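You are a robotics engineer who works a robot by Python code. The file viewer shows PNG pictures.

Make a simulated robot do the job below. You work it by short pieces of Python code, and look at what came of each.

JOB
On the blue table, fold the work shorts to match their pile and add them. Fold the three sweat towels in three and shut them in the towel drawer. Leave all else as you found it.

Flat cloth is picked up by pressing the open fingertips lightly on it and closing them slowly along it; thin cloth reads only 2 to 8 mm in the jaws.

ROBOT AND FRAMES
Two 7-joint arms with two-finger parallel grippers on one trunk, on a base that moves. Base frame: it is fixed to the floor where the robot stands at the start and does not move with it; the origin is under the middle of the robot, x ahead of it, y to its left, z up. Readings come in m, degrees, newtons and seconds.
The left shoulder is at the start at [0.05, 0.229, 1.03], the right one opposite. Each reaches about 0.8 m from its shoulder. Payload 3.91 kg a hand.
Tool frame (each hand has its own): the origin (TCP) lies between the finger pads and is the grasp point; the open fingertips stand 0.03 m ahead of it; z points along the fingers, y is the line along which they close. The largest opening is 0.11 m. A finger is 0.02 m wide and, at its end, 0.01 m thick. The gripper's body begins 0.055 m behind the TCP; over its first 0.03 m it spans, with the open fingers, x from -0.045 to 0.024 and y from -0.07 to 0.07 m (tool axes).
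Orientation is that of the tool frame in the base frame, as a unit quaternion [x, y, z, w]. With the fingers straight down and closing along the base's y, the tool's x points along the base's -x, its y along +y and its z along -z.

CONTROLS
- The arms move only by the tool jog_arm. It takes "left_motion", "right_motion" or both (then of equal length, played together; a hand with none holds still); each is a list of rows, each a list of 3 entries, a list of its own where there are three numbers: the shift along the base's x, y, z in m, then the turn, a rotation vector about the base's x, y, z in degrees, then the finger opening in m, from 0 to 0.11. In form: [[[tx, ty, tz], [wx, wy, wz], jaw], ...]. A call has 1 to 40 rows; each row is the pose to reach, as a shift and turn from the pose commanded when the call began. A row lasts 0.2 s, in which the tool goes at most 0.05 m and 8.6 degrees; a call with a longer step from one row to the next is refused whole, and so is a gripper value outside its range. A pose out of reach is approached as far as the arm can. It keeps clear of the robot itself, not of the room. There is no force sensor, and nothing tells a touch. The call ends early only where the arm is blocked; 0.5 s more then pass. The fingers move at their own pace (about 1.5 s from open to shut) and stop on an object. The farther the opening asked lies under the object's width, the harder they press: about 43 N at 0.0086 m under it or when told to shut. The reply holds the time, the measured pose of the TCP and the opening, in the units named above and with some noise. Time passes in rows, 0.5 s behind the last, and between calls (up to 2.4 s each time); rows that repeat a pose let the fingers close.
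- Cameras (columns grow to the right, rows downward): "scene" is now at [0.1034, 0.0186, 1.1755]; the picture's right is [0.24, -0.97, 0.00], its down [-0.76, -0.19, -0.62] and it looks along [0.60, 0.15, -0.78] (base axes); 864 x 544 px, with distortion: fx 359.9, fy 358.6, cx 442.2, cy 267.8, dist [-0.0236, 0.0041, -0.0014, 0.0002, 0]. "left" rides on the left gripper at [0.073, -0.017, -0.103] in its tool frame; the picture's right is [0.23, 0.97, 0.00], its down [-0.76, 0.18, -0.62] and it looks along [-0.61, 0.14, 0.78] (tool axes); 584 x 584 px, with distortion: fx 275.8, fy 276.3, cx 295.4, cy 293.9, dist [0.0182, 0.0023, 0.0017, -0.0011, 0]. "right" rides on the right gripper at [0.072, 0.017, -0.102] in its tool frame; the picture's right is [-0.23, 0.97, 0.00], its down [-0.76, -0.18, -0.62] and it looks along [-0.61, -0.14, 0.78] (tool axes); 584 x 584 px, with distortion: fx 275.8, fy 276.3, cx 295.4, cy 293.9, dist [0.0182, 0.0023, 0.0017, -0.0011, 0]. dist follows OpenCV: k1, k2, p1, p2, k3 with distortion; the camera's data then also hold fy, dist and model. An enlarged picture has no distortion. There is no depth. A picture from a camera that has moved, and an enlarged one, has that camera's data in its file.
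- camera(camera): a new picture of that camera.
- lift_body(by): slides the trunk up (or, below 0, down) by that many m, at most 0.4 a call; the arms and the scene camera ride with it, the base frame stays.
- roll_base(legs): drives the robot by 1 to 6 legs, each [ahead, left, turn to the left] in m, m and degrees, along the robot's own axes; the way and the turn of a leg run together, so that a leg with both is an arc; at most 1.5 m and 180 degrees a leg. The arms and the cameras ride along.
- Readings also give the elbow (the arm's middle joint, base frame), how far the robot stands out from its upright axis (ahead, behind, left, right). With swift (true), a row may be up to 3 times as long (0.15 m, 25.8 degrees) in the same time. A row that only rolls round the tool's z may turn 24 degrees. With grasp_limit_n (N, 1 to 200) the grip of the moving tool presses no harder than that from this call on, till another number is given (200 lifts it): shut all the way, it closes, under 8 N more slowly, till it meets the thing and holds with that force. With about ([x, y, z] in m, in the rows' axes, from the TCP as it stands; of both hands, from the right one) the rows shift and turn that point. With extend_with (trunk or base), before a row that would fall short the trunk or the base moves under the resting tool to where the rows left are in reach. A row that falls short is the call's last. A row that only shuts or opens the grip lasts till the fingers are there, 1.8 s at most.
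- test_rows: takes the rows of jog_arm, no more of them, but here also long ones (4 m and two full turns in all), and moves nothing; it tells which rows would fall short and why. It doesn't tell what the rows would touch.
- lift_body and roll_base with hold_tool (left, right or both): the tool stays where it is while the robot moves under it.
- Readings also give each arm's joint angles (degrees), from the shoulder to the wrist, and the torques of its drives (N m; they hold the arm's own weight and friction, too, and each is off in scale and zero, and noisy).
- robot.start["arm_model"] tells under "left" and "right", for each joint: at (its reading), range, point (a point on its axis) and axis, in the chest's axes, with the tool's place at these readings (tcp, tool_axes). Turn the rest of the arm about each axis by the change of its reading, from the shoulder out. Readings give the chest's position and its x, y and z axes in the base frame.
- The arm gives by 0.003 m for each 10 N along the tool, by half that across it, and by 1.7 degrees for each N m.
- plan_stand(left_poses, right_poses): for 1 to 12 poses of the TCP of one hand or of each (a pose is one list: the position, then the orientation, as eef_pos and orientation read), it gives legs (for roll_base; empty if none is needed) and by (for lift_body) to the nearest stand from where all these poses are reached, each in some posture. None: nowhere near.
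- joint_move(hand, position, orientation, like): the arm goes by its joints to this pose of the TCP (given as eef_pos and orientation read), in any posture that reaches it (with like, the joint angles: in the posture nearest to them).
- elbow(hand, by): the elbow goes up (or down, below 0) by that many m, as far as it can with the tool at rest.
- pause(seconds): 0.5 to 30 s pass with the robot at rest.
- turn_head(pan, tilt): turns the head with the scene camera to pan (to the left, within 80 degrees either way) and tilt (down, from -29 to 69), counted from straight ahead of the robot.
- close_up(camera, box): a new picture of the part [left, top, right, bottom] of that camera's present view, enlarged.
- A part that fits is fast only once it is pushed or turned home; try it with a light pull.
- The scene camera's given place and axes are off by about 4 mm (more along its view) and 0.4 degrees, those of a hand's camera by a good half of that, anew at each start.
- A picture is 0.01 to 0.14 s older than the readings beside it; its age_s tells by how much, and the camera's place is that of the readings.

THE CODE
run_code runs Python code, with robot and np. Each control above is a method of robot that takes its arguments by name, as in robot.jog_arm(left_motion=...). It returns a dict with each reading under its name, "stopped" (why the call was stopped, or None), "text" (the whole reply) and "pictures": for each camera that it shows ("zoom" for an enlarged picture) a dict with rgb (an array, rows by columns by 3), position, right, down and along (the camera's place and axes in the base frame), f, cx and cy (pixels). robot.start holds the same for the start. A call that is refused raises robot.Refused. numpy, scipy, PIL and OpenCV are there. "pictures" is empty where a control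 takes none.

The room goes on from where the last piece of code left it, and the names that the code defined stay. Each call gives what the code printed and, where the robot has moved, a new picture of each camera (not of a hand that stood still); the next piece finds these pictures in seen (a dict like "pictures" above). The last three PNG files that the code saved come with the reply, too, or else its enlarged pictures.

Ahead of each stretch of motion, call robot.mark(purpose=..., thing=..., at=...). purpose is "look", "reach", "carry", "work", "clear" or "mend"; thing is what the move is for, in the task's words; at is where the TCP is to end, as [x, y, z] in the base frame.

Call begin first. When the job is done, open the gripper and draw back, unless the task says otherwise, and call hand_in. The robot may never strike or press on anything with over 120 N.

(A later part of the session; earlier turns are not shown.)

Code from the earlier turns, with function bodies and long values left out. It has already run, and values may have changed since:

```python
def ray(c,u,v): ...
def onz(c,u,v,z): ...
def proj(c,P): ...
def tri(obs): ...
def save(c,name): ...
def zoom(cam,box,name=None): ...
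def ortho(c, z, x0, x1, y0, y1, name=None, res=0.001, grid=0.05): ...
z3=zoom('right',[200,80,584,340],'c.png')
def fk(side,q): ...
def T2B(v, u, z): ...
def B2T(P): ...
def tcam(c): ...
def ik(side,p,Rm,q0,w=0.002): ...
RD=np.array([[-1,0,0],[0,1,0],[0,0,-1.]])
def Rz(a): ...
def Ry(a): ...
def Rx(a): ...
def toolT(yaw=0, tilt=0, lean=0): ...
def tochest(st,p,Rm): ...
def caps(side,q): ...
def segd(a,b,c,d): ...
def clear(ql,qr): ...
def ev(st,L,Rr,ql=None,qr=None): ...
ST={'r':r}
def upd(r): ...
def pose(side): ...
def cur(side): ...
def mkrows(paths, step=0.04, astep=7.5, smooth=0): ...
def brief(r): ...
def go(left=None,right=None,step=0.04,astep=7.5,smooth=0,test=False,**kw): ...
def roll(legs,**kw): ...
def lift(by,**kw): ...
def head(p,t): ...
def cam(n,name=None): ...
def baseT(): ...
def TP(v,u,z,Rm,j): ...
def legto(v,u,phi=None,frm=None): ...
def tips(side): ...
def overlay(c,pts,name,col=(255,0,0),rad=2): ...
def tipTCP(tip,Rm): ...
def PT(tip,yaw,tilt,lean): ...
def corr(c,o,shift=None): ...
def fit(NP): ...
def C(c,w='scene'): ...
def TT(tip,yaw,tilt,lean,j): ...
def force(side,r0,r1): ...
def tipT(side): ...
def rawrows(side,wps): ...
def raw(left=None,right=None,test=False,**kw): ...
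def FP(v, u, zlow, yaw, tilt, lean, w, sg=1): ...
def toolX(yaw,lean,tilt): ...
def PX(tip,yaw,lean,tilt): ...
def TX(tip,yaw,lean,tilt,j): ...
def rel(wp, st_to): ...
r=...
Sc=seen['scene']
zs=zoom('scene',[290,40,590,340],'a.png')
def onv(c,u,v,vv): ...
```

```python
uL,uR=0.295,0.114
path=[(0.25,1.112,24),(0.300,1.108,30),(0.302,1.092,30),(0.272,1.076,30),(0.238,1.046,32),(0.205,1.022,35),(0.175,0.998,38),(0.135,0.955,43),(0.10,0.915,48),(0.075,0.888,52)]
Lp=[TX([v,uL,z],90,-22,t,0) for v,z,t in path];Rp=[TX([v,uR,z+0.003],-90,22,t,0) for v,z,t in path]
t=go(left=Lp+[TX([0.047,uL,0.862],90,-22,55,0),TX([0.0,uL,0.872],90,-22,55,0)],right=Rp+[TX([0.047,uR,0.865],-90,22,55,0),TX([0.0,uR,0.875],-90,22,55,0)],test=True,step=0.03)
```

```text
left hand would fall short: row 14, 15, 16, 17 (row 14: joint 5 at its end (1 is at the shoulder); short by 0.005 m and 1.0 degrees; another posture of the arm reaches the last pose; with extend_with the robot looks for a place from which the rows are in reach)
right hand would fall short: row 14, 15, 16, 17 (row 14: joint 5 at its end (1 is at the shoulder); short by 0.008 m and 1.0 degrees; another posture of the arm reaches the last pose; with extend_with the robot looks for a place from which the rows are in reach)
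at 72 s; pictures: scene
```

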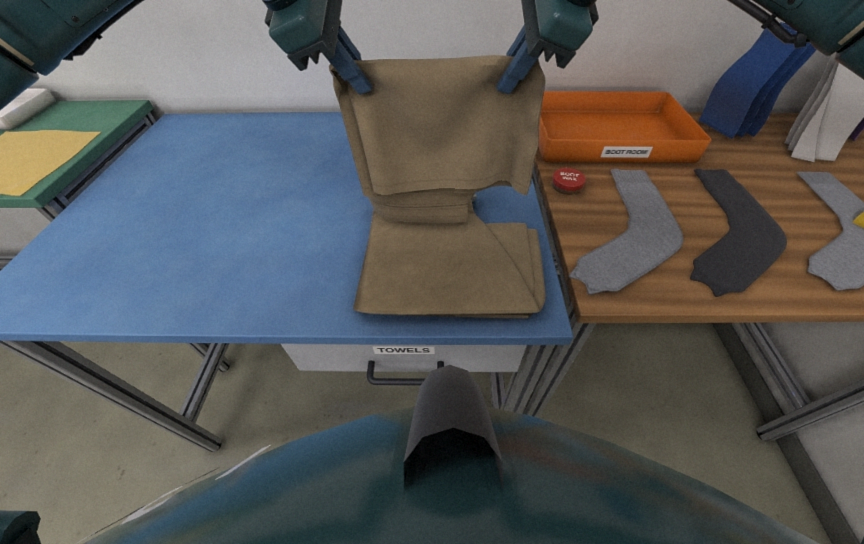

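```python
def laypath(tend,lend):
    pts=[(0.25,1.112),(0.300,1.108),(0.302,1.092),(0.272,1.076),(0.238,1.046),(0.205,1.022),(0.175,0.998),(0.135,0.955),(0.10,0.915),(0.075,0.888),(0.047,0.862),(0.005,0.885)]
    ts=[24,30,30,30]+list(np.linspace(30,tend,8)[1:])+[tend];ls=[22]*4+list(np.linspace(22,lend,8)[1:])+[lend]
    return [TX([v,uL,z],90,-l,t,0) for (v,z),t,l in zip(pts,ts,ls)],[TX([v,uR,z+0.003],-90,l,t,0) for (v,z),t,l in zip(pts,ts,ls)]
for te,le in[(45,22),(38,22),(45,32),(50,36)]:
    Lp,Rp=laypath(te,le);print(te,le);t=go(left=Lp,right=Rp,test=True,step=0.03)
```

```text
45 22
right hand would fall short: row 17 (row 17: joint 5 at its end (1 is at the shoulder); short by 0.015 m and 0.0 degrees; another posture of the arm reaches the last pose; with extend_with the robot looks for a place from which the rows are in reach)
38 22
every row is in reach
45 32
every row is in reach
50 36
every row is in reach
at 72 s; pictures: scene
```

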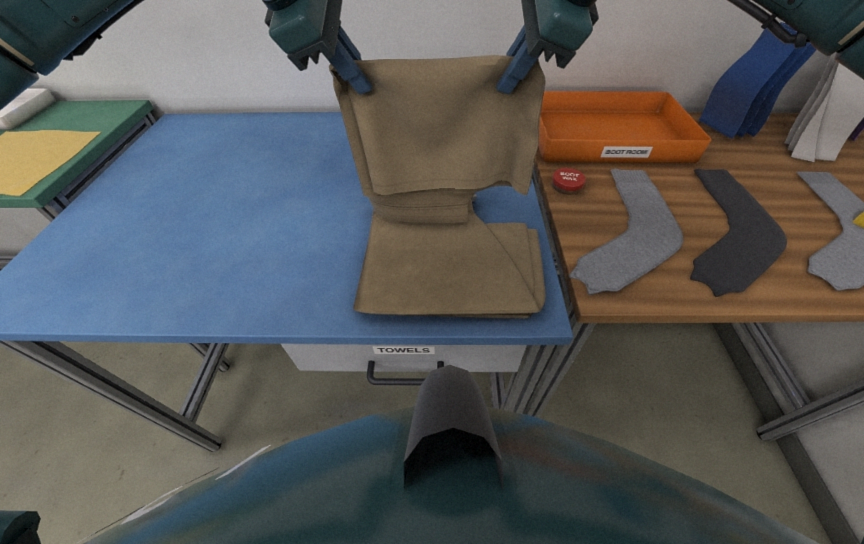

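```python
Lp,Rp=laypath(42,25)
r=go(left=Lp[:8],right=Rp[:8],step=[0.035,0.035,0.02]+[0.022]*5)
zs=zoom('scene',[290,120,590,350],'a.png')
```

```text
t 74.8 stopped None base [0.1023, 0.1231, -14.4] chest z 1.162 out [0.54, 0.3, 0.51, 0.5]
  left T [0.118 0.306 0.977] w 0.0071 q [74.8, 49.4, -80.8, 115.7, -124.1, 55.4, -24.9] tq [11.91, 2.09, 6.74, 0.31, -0.45, -0.28, -0.01]
  right T [0.118 0.102 0.98 ] w 0.0073 q [80.5, 46.2, -86.7, 114.4, -123.4, 54.4, -21.5] tq [12.61, 1.17, 6.79, -0.63, -0.47, -0.29, -0.11]
at 75 s; pictures: scene, right, left, a.png
```

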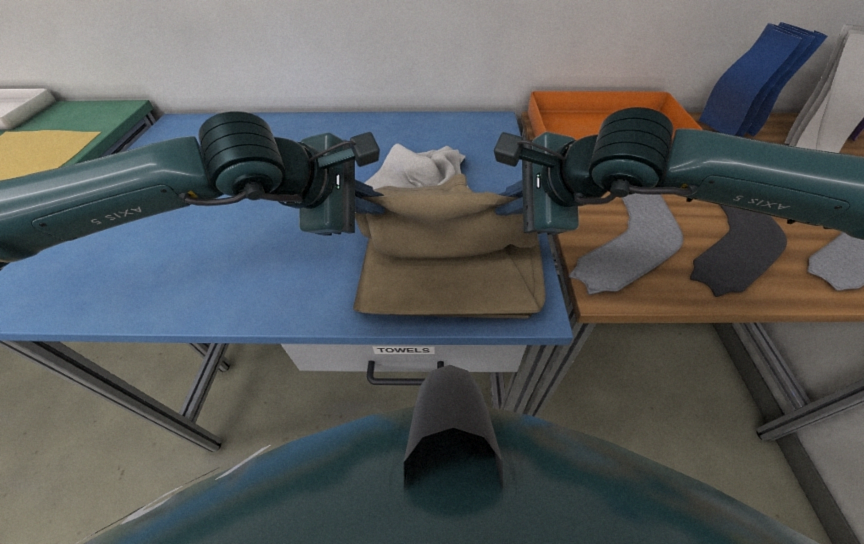

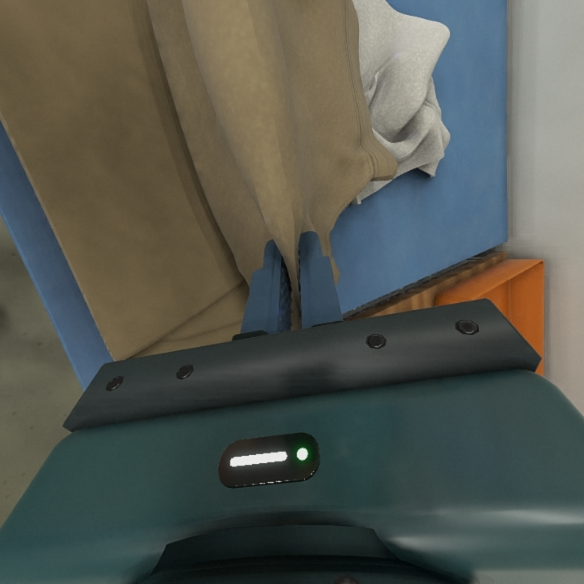

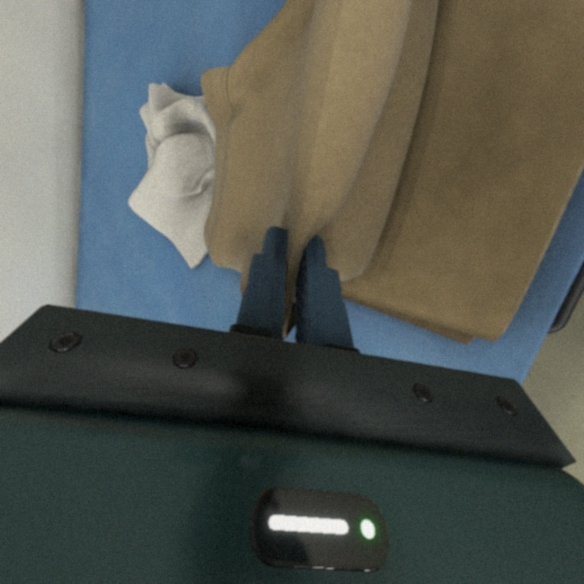

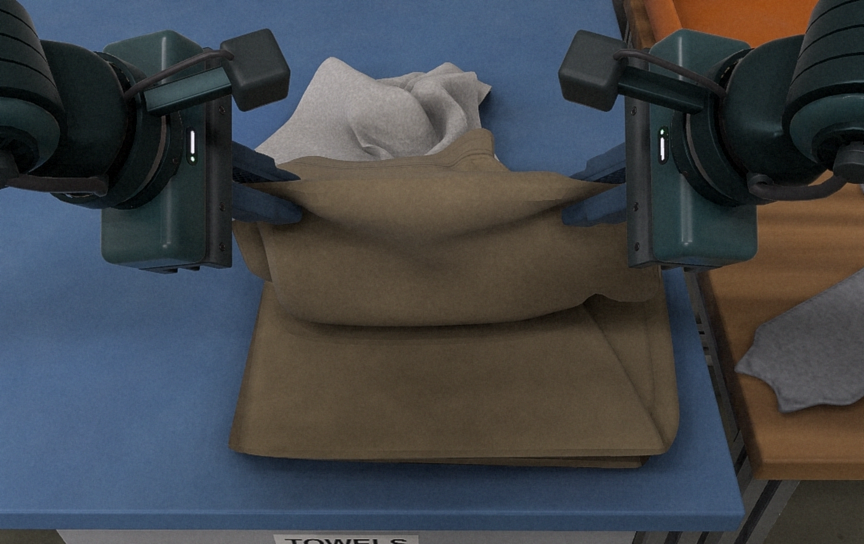

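```python
Lp[10]=TX([0.045,uL,0.866],90,-25,42,0);Rp[10]=TX([0.045,uR,0.869],-90,25,42,0)
r=go(left=Lp[8:11],right=Rp[8:11],step=0.02)
zs=zoom('scene',[290,130,590,360],'a.png')
ortho(tcam(C(zs)),0.853,-0.05,0.45,-0.05,0.45,'b.png',res=0.0007)
```

```text
t 76.9 stopped None base [0.1023, 0.1231, -14.4] chest z 1.1623 out [0.45, 0.3, 0.53, 0.52]
  left T [0.026 0.306 0.887] w 0.0071 q [55.5, 55.8, -85.6, 130.1, -159.0, 50.8, -8.4] tq [7.55, 4.99, 3.86, 2.12, -0.2, 0.31, 0.02]
  right T [0.027 0.101 0.89 ] w 0.0073 q [60.4, 52.5, -90.2, 129.4, -159.1, 52.4, -4.9] tq [7.94, 3.07, 5.15, 1.67, -0.41, 0.04, -0.02]
at 77 s; pictures: scene, right, left, a.png, b.png
```

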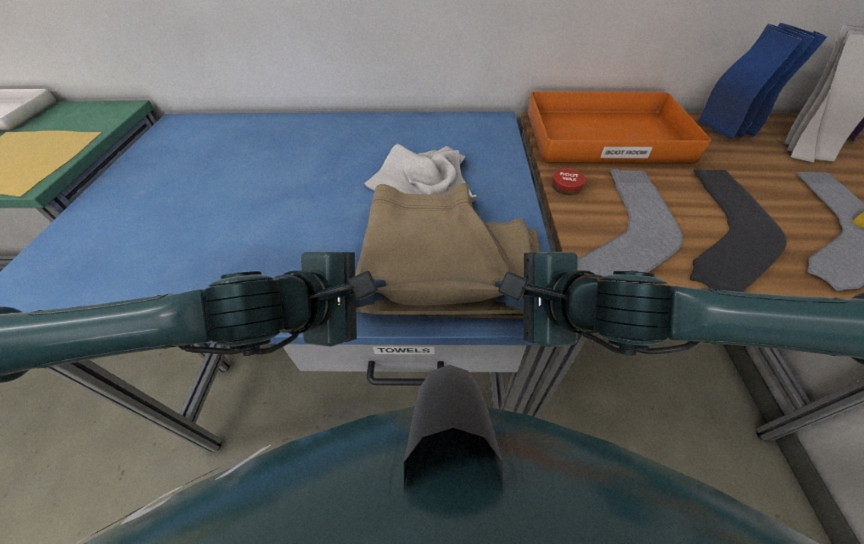

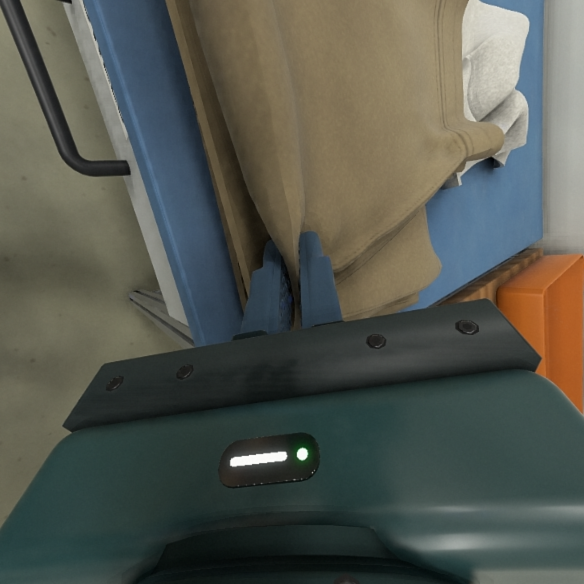

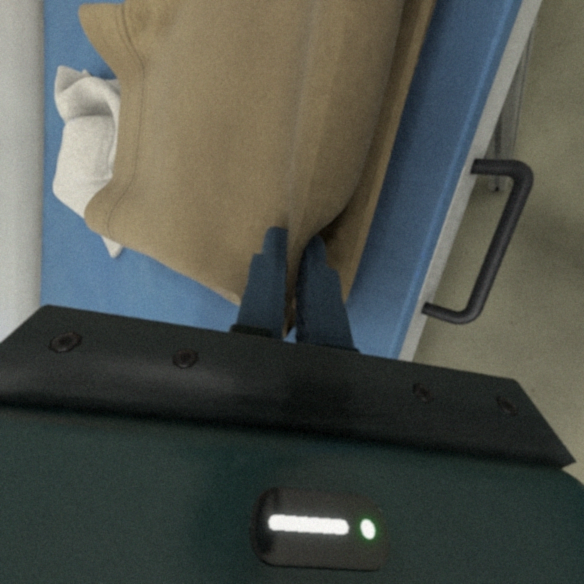

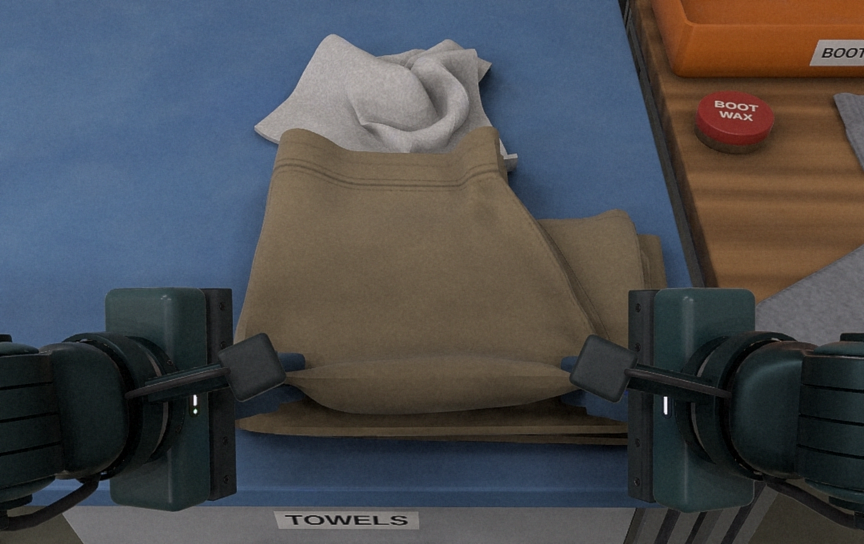

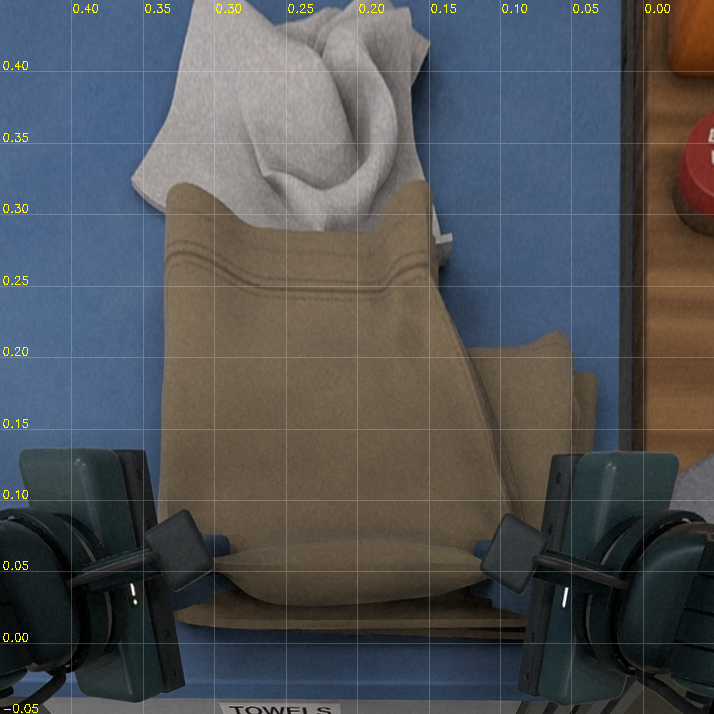

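```python
robot.mark(purpose='clear',thing='work shorts',at=[float(x) for x in T2B(0.0,0.40,0.99)])
seq=[(0.044,0,0.865,42,0.012),(0.044,0,0.869,42,0.024),(0.043,0.002,0.873,41,0.036),(0.032,0.008,0.879,39,0.044),(0.018,0.018,0.893,36,0.046),(0.008,0.033,0.918,31,0.05),(0.004,0.055,0.945,25,0.055),(0.004,0.085,0.965,19,0.06)]
Lp=[TX([v,uL+du,z],90,-25,t,w) for v,du,z,t,w in seq];Rp=[TX([v,uR-du,z+0.003],-90,25,t,w) for v,du,z,t,w in seq]
t=raw(left=Lp,right=Rp,test=True)
if 'every row' in t['text']:
    r=raw(left=Lp,right=Rp)
    zs=zoom('scene',[290,130,590,360],'a.png')
    ortho(tcam(C(zs)),0.853,-0.05,0.45,-0.05,0.45,'b.png',res=0.0007)
```

```text
every row is in reach
t 79.1 stopped None base [0.1023, 0.1231, -14.4] chest z 1.1621 out [0.44, 0.3, 0.58, 0.58]
  left T [-0.005  0.392  0.991] w 0.0596 q [75.6, 73.7, -76.2, 132.2, -94.7, 61.5, -35.7] tq [7.3, 2.04, 5.25, 0.11, -0.08, -0.51, 0.05]
  right T [-0.005  0.016  0.994] w 0.0603 q [82.5, 70.3, -82.8, 132.3, -95.7, 61.1, -32.0] tq [7.43, 0.16, 5.45, -0.61, -0.13, -0.55, 0.0]
at 79 s; pictures: scene, right, left, a.png, b.png
```

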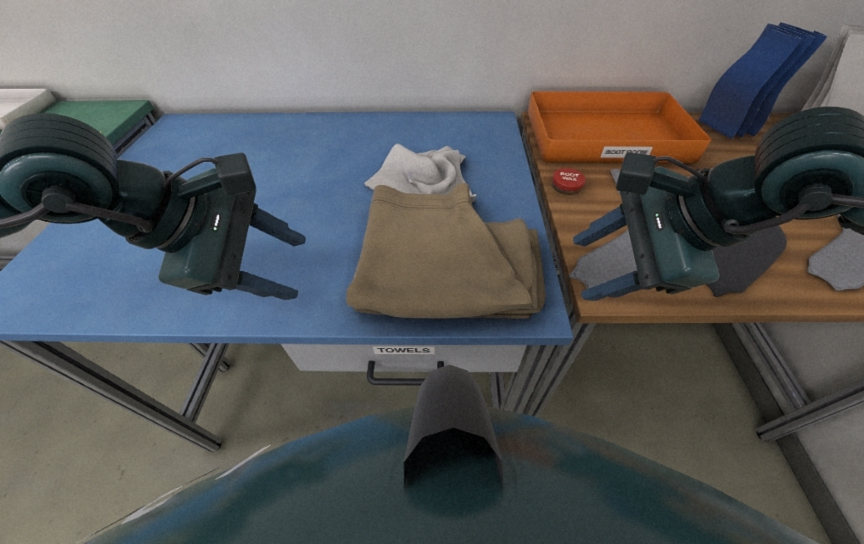

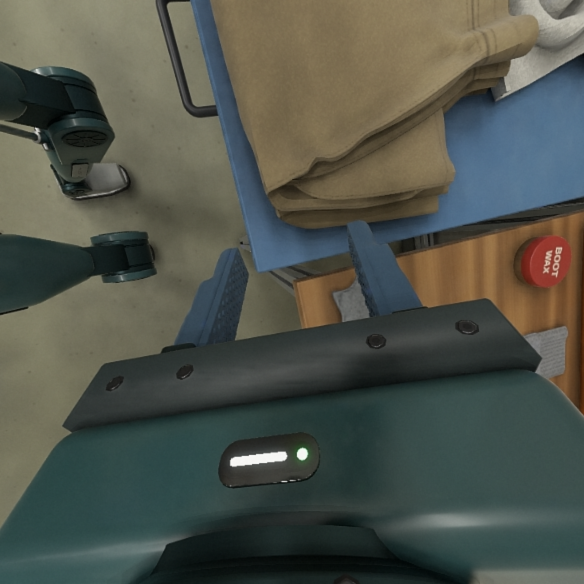

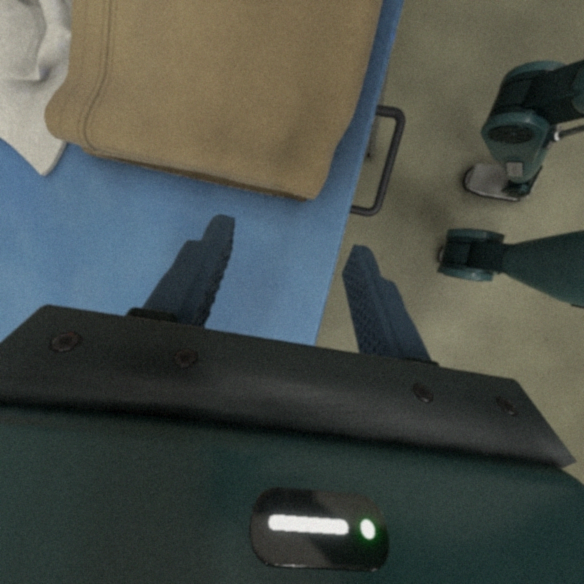

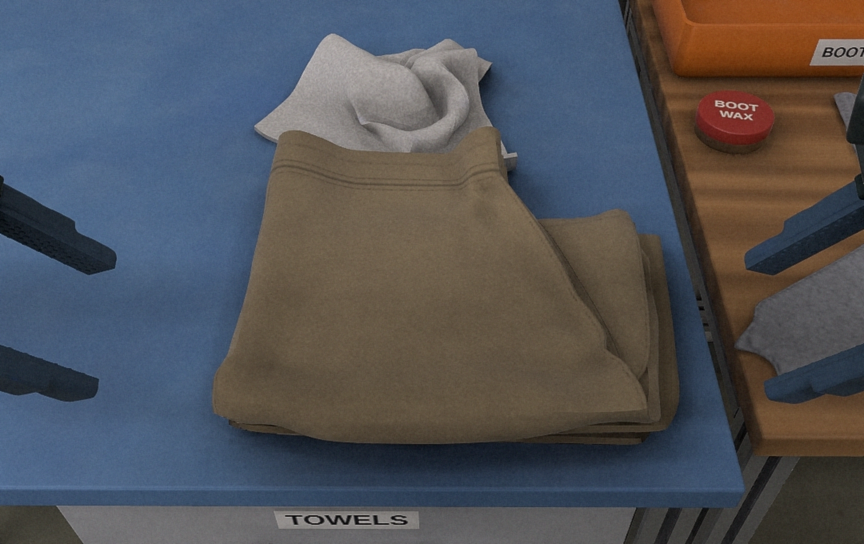

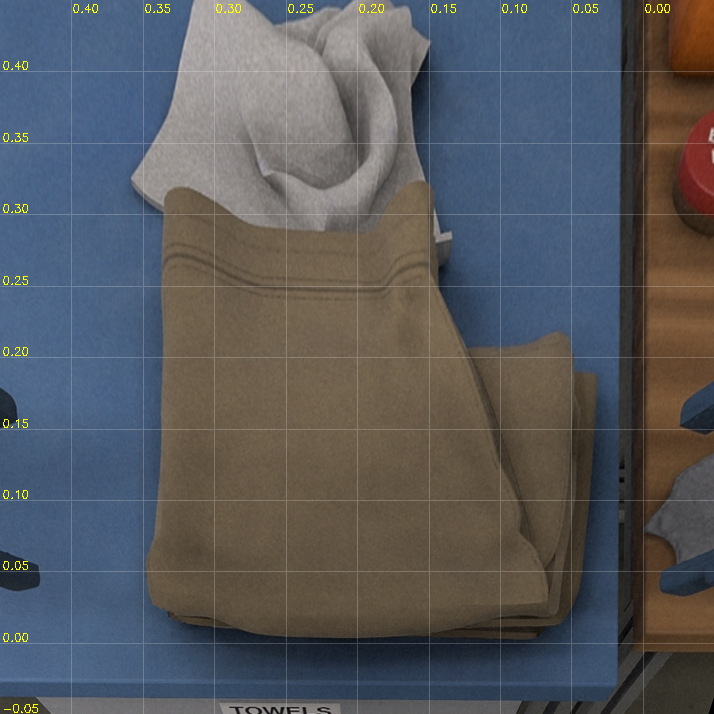

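```python
robot.mark(purpose='look',thing='sweat towels',at=[float(x) for x in pose('left')[0]])
head(80,12)
V1=cam('scene')
```

```text
at 81 s; pictures: scene
```

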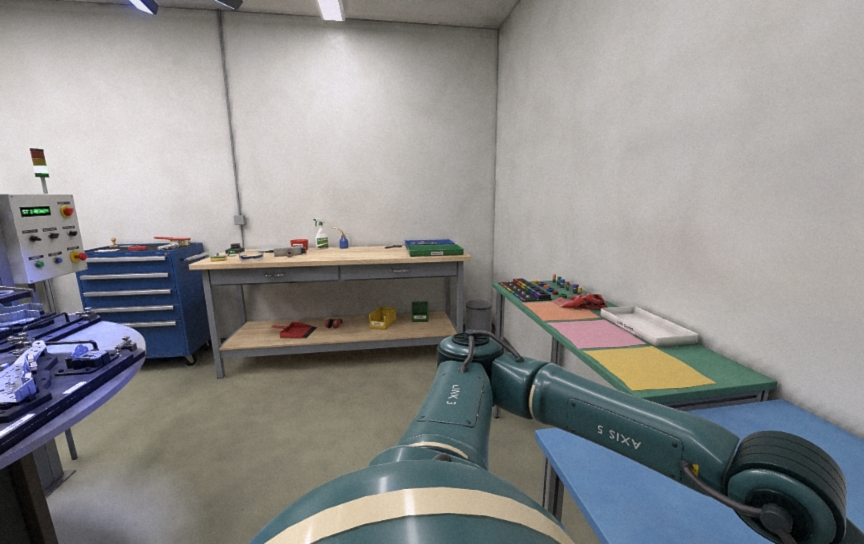

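```python
zoom('scene',[480,250,790,420],'a.png');zoom('scene',[170,190,500,390],'b.png')
head(-80,12)
V2=cam('scene')
```

```text
at 84 s; pictures: scene, a.png, b.png
```

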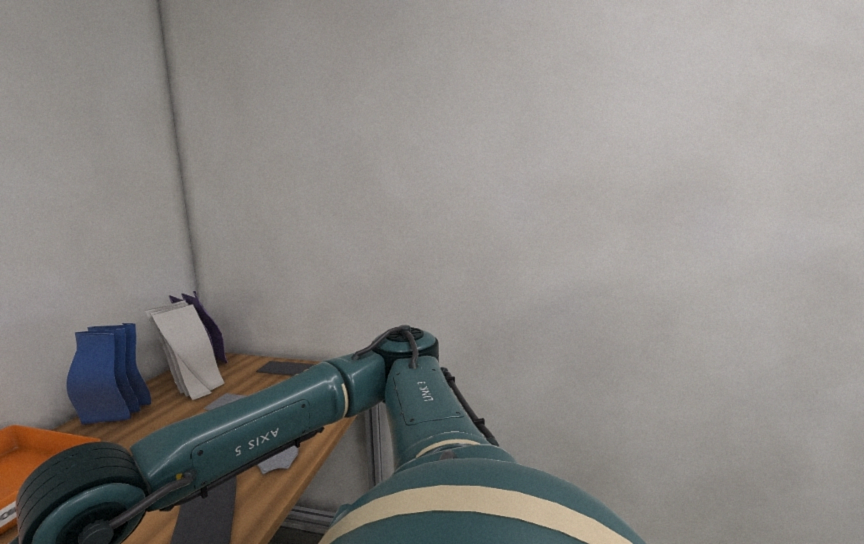

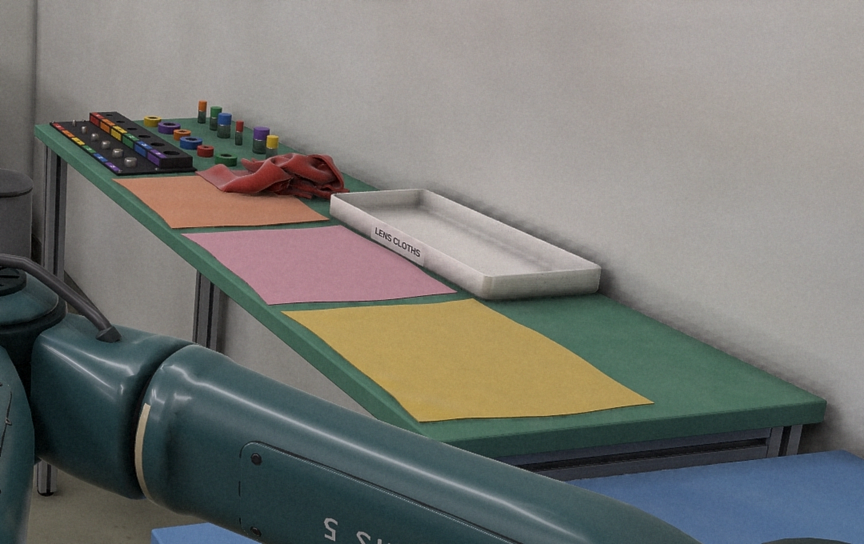

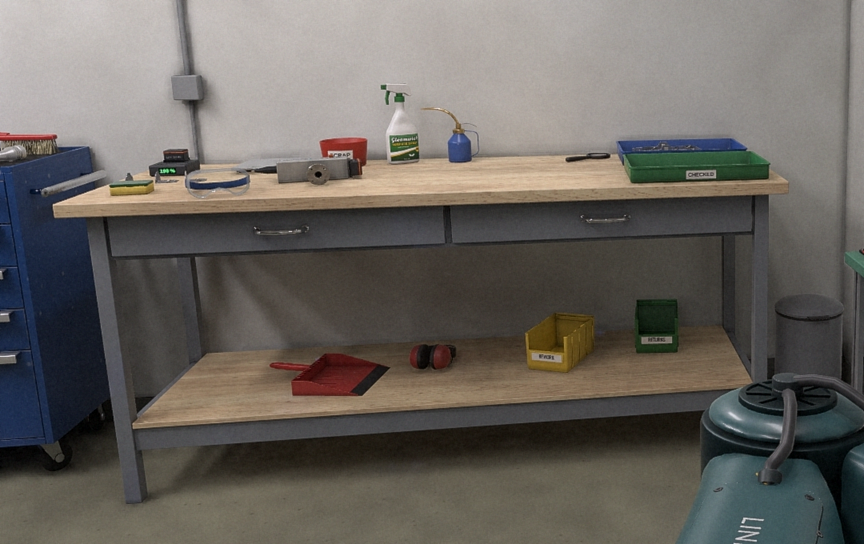

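```python
head(75,14)
r=roll([legto(-0.43,0.22,95)])
V3=cam('scene');print(baseT())
```

```text
t 91.4 stopped None base [0.0668, 0.1627, 83.4] chest z 1.1622 out [0.44, 0.3, 0.58, 0.58]
  left T [-0.676  0.579  0.991] w 0.0596 q [75.5, 73.7, -76.2, 132.4, -94.9, 61.5, -35.5] tq [8.33, 1.67, 5.4, 0.03, -0.02, -0.49, 0.0]
  right T [-0.304  0.629  0.994] w 0.0603 q [82.5, 70.3, -82.9, 132.3, -95.8, 61.0, -31.9] tq [7.64, 1.37, 5.67, -0.66, -0.08, -0.6, -0.03]
[-0.434  0.224 97.4  ]
at 91 s; pictures: scene, right, left
```

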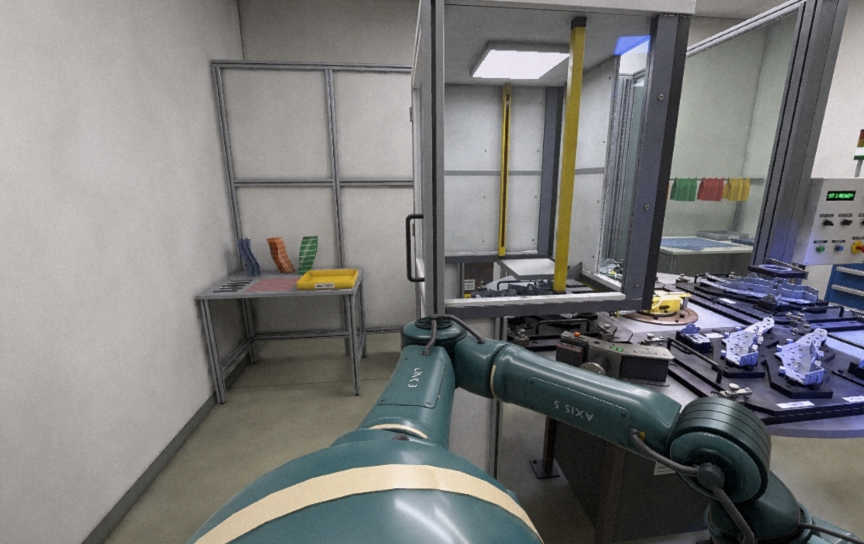

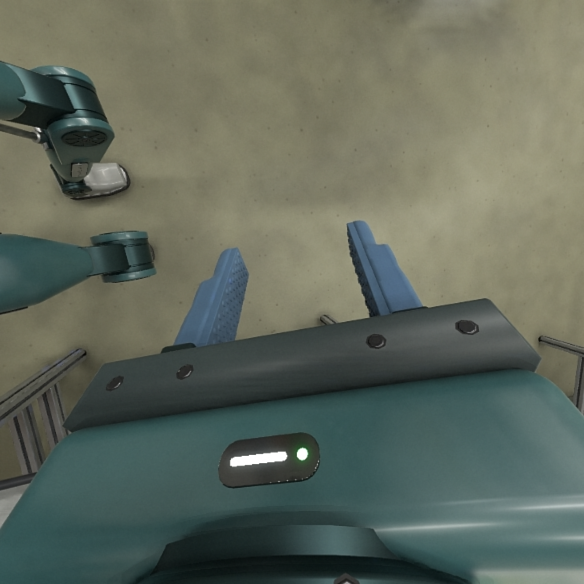

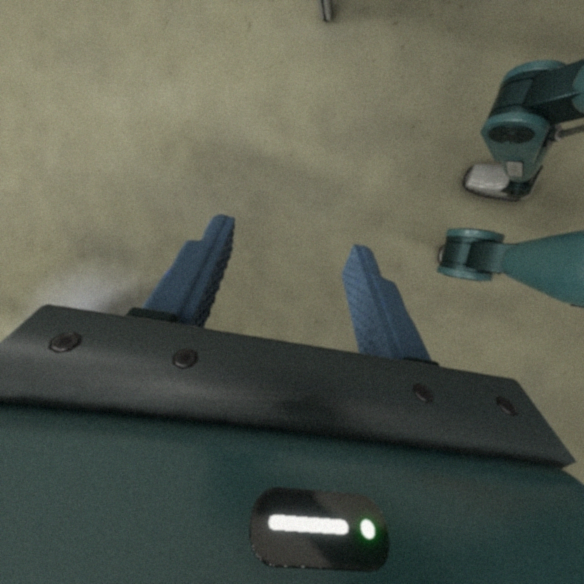

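```python
zA=zoom('scene',[185,210,375,330],'a.png');zB=zoom('scene',[640,160,810,290],'b.png');zC=zoom('scene',[400,200,700,420],'c.png')
```

```text
at 91 s; pictures: a.png, b.png, c.png
```

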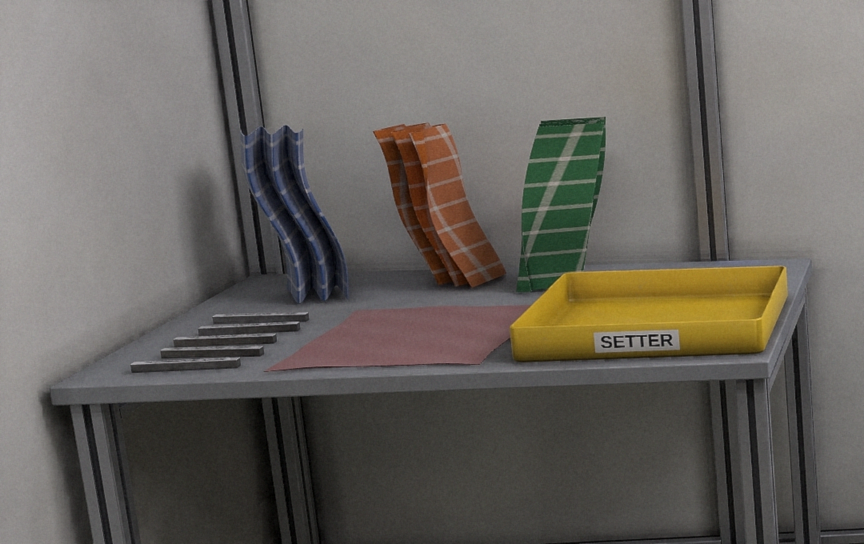

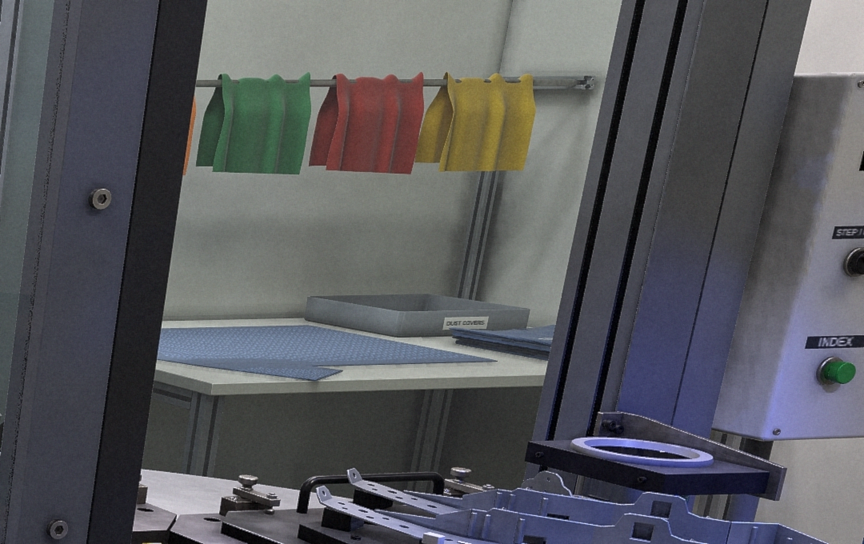

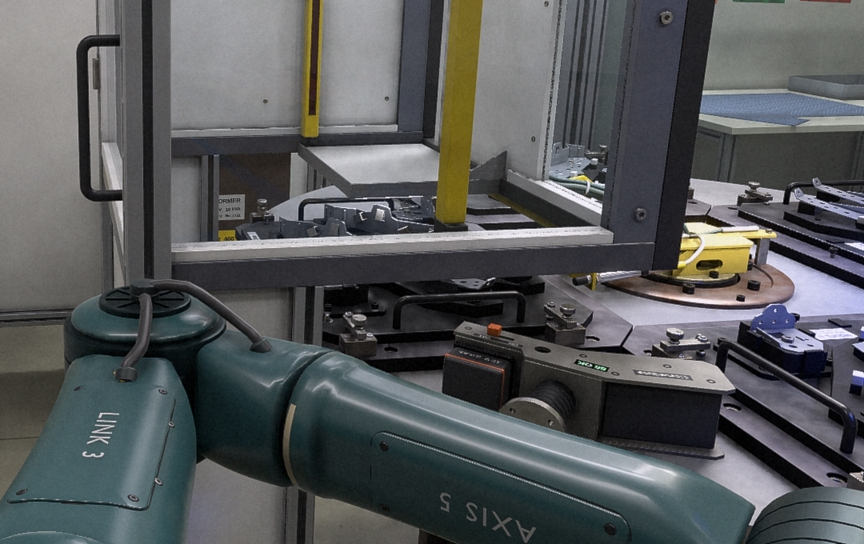

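```python
head(20,16)
V4=cam('scene')
```

```text
at 93 s; pictures: scene
```

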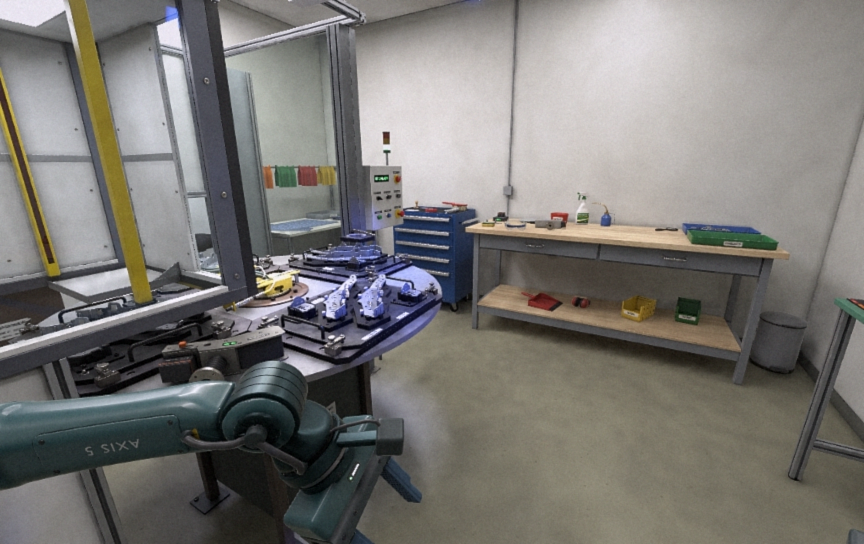

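```python
robot.mark(purpose='reach',thing='towel drawer',at=[float(x) for x in T2B(-0.035,0.235,0.735)])
head(-32,50)
r=roll([legto(-0.50,0.66,0)])
print(baseT())
D=cam('scene')
```

```text
t 99.2 stopped None base [0.1034, 0.6057, -13.0] chest z 1.1623 out [0.44, 0.3, 0.58, 0.58]
  left T [-0.124  0.864  0.991] w 0.0596 q [75.6, 73.7, -76.2, 132.4, -94.9, 61.5, -35.5] tq [7.63, 2.72, 5.62, 0.46, -0.1, -0.59, 0.08]
  right T [-0.117  0.488  0.994] w 0.0603 q [82.5, 70.3, -82.9, 132.3, -95.8, 61.0, -31.9] tq [8.02, 0.6, 5.87, -0.41, -0.05, -0.56, -0.02]
[-0.506  0.663  1.   ]
at 99 s; pictures: scene, right, left
```

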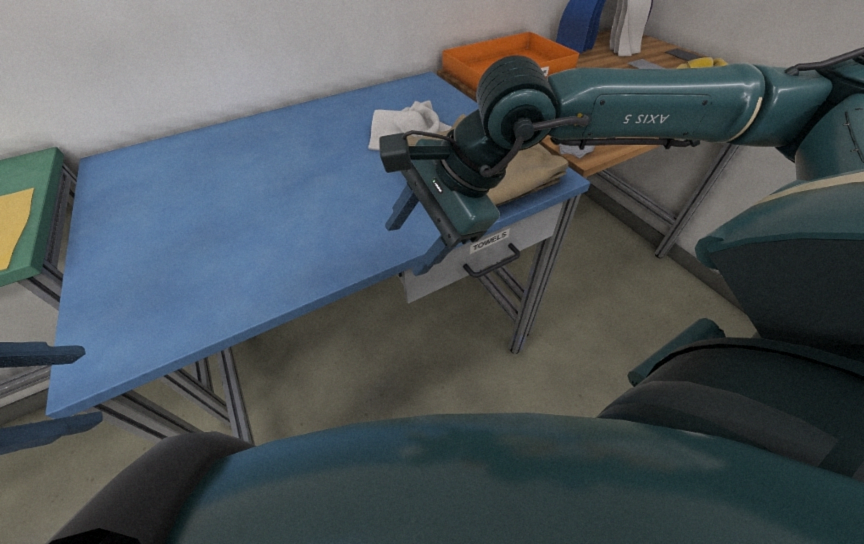

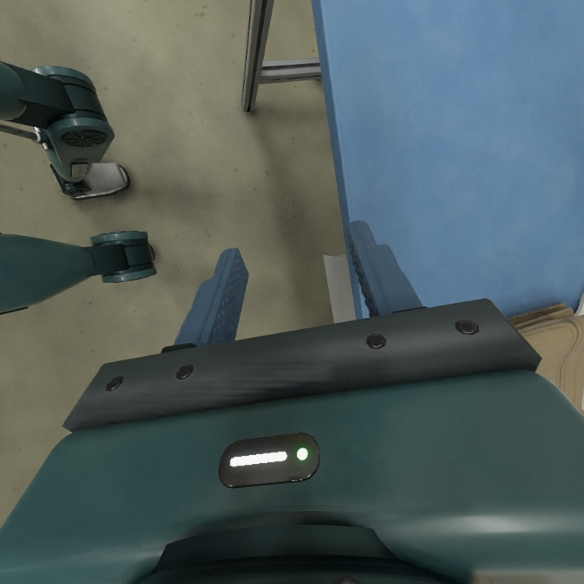

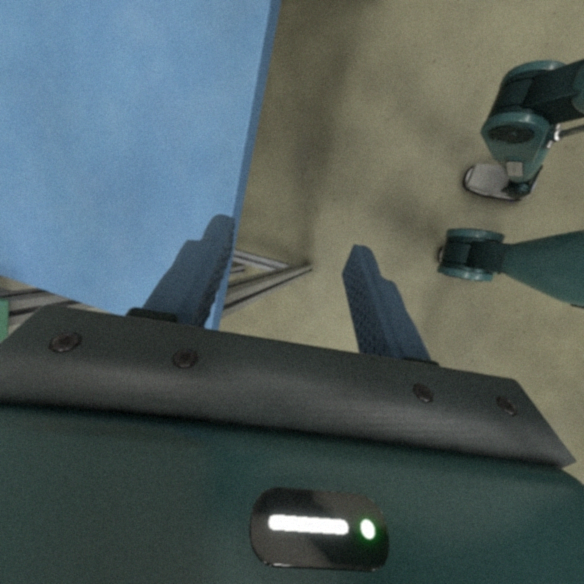

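```python
zD=zoom('scene',[390,190,600,322],'a.png')
for nm,obs in dict(
  attL=[(C(Sc),372,363),(C(z3,'right'),535,191),(C(D),466,266)],
  attR=[(C(Sc),441,363),(C(z3,'right'),368,188),(C(D),511,246)],
  barL=[(C(Sc),370,381),(C(z3,'right'),563,133),(C(D),474,276)],
  barR=[(C(z3,'right'),394,128),(C(D),519,254)],
  botL=[(C(Sc),300,370),(C(D),409,302)],botR=[(C(Sc),520,372),(C(z3,'right'),168,177),(C(D),553,235)]).items():
    P,e=tri(obs);print(nm,B2T(P),np.round(e,4))
```

```text
attL [-0.001  0.323  0.716] [0.001 0.001 0.001]
attR [-0.002  0.204  0.715] [0.    0.002 0.002]
barL [-0.034  0.323  0.715] [0.    0.    0.001]
barR [-0.036  0.208  0.72 ] [0. 0.]
botL [0.001 0.461 0.68 ] [0. 0.]
botR [-0.     0.063  0.674] [0.003 0.004 0.001]
at 99 s; pictures: a.png
```

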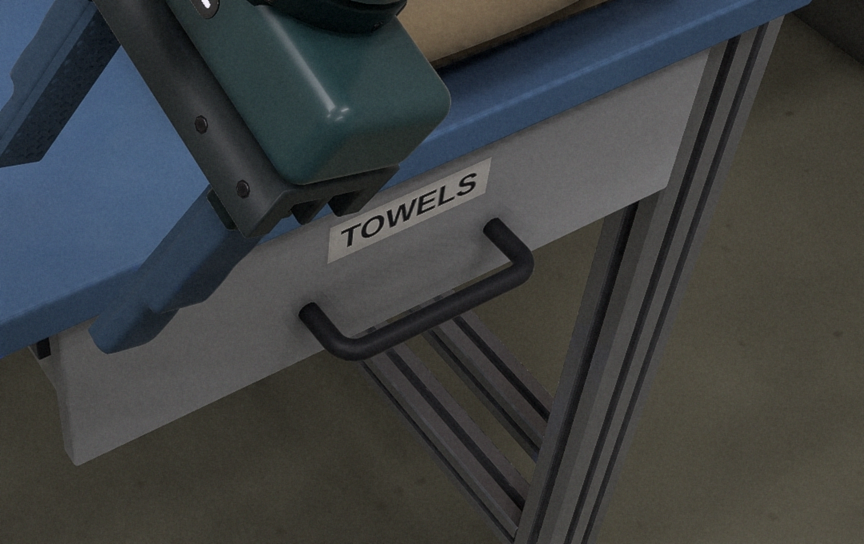

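```python
HB=np.array([-0.037,0.263,0.716])
def toolH(tilt,az,roll_=-90): return Rz(az)@Ry(-tilt)@Rz(roll_)@RD
def HP(pull,back,tilt,az,w,dz=0,roll_=-90):
    Rm=toolH(tilt,az,roll_);p=HB+[-pull,0,dz]-(0.014+back)*Rm[:,2]
    return TP(*p,Rm,w)
for tilt,az in[(55,0),(55,15),(70,0),(70,15),(45,10)]:
    print(tilt,az)
    t=go(right=[HP(0,0.09,tilt,az,0.04,0.03),HP(0,0,tilt,az,0.04),HP(0.3,0,tilt,az,0.04)],test=True,step=0.045,astep=8.3)
```

```text
55 0
right hand would fall short: row 16 (row 16: the arm would meet the robot's body; short by 0.005 m and 0.0 degrees; another posture of the arm reaches the last pose; with extend_with the robot looks for a place from which the rows are in reach)
55 15
right hand would fall short: row 7, 8, 9, 10, 11, 12, 13, 14, 15, 16, 17 (row 7: joint 3, 5 at its end (1 is at the shoulder); short by 0.043 m and 6.0 degrees; another posture of the arm reaches the last pose; with extend_with the robot looks for a place from which the rows are in reach)
70 0
every row is in reach
70 15
right hand would fall short: row 5, 6, 7, 8, 9, 10, 11, 12, 13, 14, 15, 16, 17 (row 5: joint 3, 5 at its end (1 is at the shoulder); short by 0.022 m and 4.0 degrees; another posture of the arm reaches the last pose; with extend_with the robot looks for a place from which the rows are in reach)
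45 10
right hand would fall short: row 7, 8, 9, 10, 11, 12, 13, 14, 15, 16 (row 7: joint 5 at its end (1 is at the shoulder); short by 0.025 m and 2.0 degrees; another posture of the arm reaches the last pose; with extend_with the robot looks for a place from which the rows are in reach)
at 99 s; pictures: scene
```

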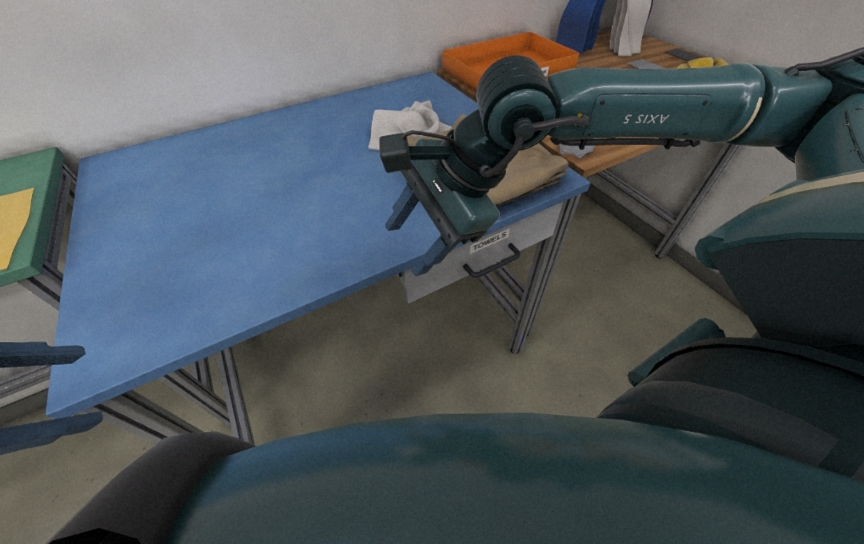

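```python
r=go(right=[HP(0,0.09,70,0,0.04,0.03),HP(0,0.045,70,0,0.04)],step=[0.045,0.03],astep=8.3,smooth=1)
Rc=C(cam('right'),'right')
print(proj(Rc,[T2B(*HB),T2B(-0.037,0.323,0.716),T2B(-0.037,0.204,0.716)]))
overlay(Rc,[T2B(-0.037,u,0.716) for u in np.linspace(0.204,0.323,7)],'a.png')
```

```text
t 106.1 stopped stopped in row 9 (right hand): the arm was blocked; the commanded pose is now the measured one base [0.1036, 0.6058, -13.0] chest z 1.1007 out [0.44, 0.3, 0.58, 0.58]
  left T [-0.123  0.864  0.991] w 0.0596 q [83.3, 72.6, -70.9, 131.3, -85.3, 69.8, -34.8] tq [7.97, 1.27, 5.29, -0.58, 0.02, -0.54, 0.03]
  right T [-0.132  0.262  0.813] w 0.0403 q [113.6, 114.2, -147.7, 124.3, -165.0, 13.4, -35.0] tq [1.14, -4.35, 5.54, 2.12, -0.12, -0.6, 0.01]
t: 106.1
left_eef_pos: [0.5235, 0.7081, 0.9908]
left_orientation: [-0.572, 0.775, -0.26, -0.067]
left_grip_width: 0.0596
left_joint angles: [83.3, 72.6, -70.9, 131.3, -85.3, 69.8, -34.8]
left_joint torques: [7.97, 1.27, 5.29, -0.58, 0.02, -0.54, 0.03]
left_elbow: [0.378, 1.0731, 1.0941]
right_eef_pos: [0.3697, 0.1257, 0.8134]
right_orientation: [0.66, 0.572, 0.35, 0.339]
right_grip_width: 0.0403
right_joint angles: [113.6, 114.2, -147.7, 124.3, -165.0, 13.4, -35.0]
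right_joint torques: [1.14, -4.35, 5.54, 2.12, -0.12, -0.6, 0.01]
right_elbow: [-0.0639, 0.1141, 1.0381]
right joints allow a turn about the tool's z of: [0.0, 0.0]
trunk travel left (down, up): [-0.321, 0.182]
robot x, y, heading: [0.1036, 0.6058, -13.0]
stands out: [0.44, 0.3, 0.58, 0.58]
chest position: [0.1031, 0.6051, 1.1007]
chest axes: [[0.9735, -0.2287, 0.0], [0.2287, 0.9735, 0.0], [0.0, 0.0, 1.0]]
head pan, tilt: [-32.0, 50.0]
stopped in row 9 (right hand): the arm was blocked; the commanded pose is now the measured one
[[265.349 220.994]
 [245.383 147.206]
 [280.823 278.423]]
at 106 s; pictures: scene, right, a.png
```

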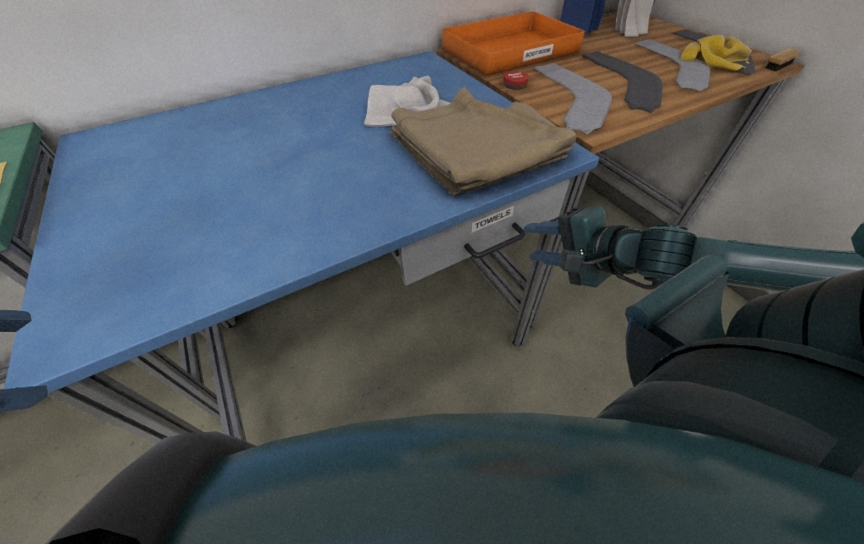

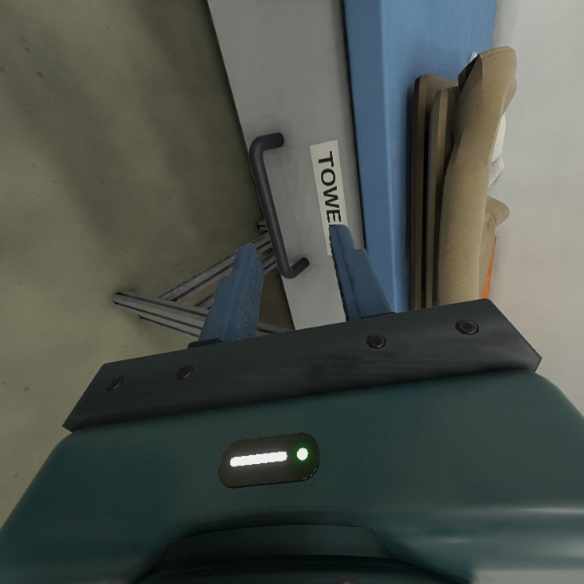

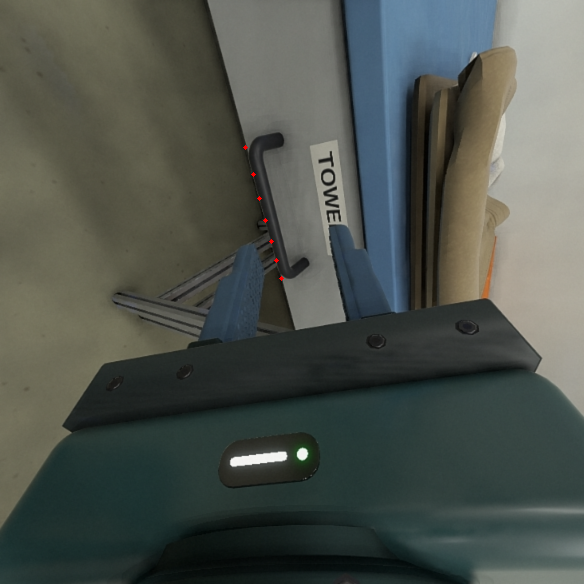

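```python
zh=zoom('right',[200,110,380,290],'a.png');D2=cam('scene');zD2=zoom('scene',[440,190,560,270],'b.png')
for nm,obs in dict(attL=[(C(Sc),372,363),(Rc,279,140),(C(zD),309,314)],attR=[(C(Sc),441,363),(Rc,305,263),(C(zD),493,229)]).items():
    P,e=tri(obs);print(nm,B2T(P),np.round(e,4))
b=baseT();qR=ST['r']['right_joint angles']
for h in (1.10,1.03):
  for tilt,az in[(40,0),(40,-15),(45,-25),(55,-30)]:
    q=np.array([95,70,-100,100,-110,40,-60.]);out=[]
    for pull in (-0.0,0.1,0.2,0.28):
        Rm=toolH(tilt,az);p=HB+[-pull,0,0]-0.014*Rm[:,2]
        q,e,a=ik('right',*tochest((b[0],b[1],b[2],h),p,Rm),q);out.append((round(float(e),3),q.round(0).astype(int).tolist()))
    print(h,tilt,az,out)
```

```text
attL [-0.003  0.324  0.72 ] [0.002 0.004 0.003]
attR [-0.004  0.205  0.721] [0.002 0.003 0.003]
1.1 40 0 [(0.0, [61, 77, -102, 105, -160, 29, -15]), (0.01, [100, 93, -146, 120, -163, 28, -17]), (0.013, [96, 119, -146, 129, -163, 24, -38]), (0.014, [88, 135, -146, 132, -163, 15, -52])]
1.1 40 -15 [(0.0, [60, 74, -100, 108, -163, 45, 1]), (0.0, [-31, 35, 12, 123, -163, 57, -59]), (0.0, [-53, 26, 22, 133, -163, 47, -64]), (0.0, [-65, 8, 31, 136, -149, 37, -89])]
1.1 45 -25 [(0.005, [83, 66, -128, 108, -163, 54, 21]), (0.007, [-7, -22, 47, 123, -163, 61, -122]), (0.0, [-28, -22, 42, 134, -159, 56, -114]), (0.0, [-48, -22, 42, 136, -143, 46, -117])]
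1.1 55 -30 [(0.011, [92, 50, -146, 107, -163, 67, 44]), (0.023, [89, 56, -146, 121, -163, 81, 46]), (0.039, [77, 51, -146, 130, -163, 103, 60]), (0.05, [65, 47, -146, 133, -163, 114, 71])]
1.03 40 0 [(0.0, [78, 84, -109, 114, -144, 35, -28]), (0.0, [77, 100, -115, 129, -158, 34, -22]), (0.0, [85, 123, -131, 140, -163, 28, -35]), (0.0, [78, 141, -135, 143, -163, 16, -49])]
1.03 40 -15 [(0.0, [76, 80, -107, 116, -152, 49, -8]), (0.0, [103, 97, -140, 133, -163, 51, -7]), (0.004, [109, 134, -146, 143, -163, 48, -39]), (0.015, [89, 146, -140, 143, -163, 26, -45])]
1.03 45 -25 [(0.0, [73, 77, -105, 118, -161, 60, 8]), (0.008, [109, 92, -146, 134, -163, 61, 6]), (0.017, [113, 141, -146, 143, -163, 49, -39]), (0.025, [92, 146, -140, 143, -163, 31, -38])]
1.03 55 -30 [(0.007, [104, 61, -146, 118, -163, 68, 34]), (0.019, [105, 75, -146, 133, -163, 77, 27]), (0.026, [116, 146, -146, 143, -163, 48, -42]), (0.036, [94, 146, -139, 143, -163, 31, -35])]
at 106 s; pictures: a.png, b.png
```

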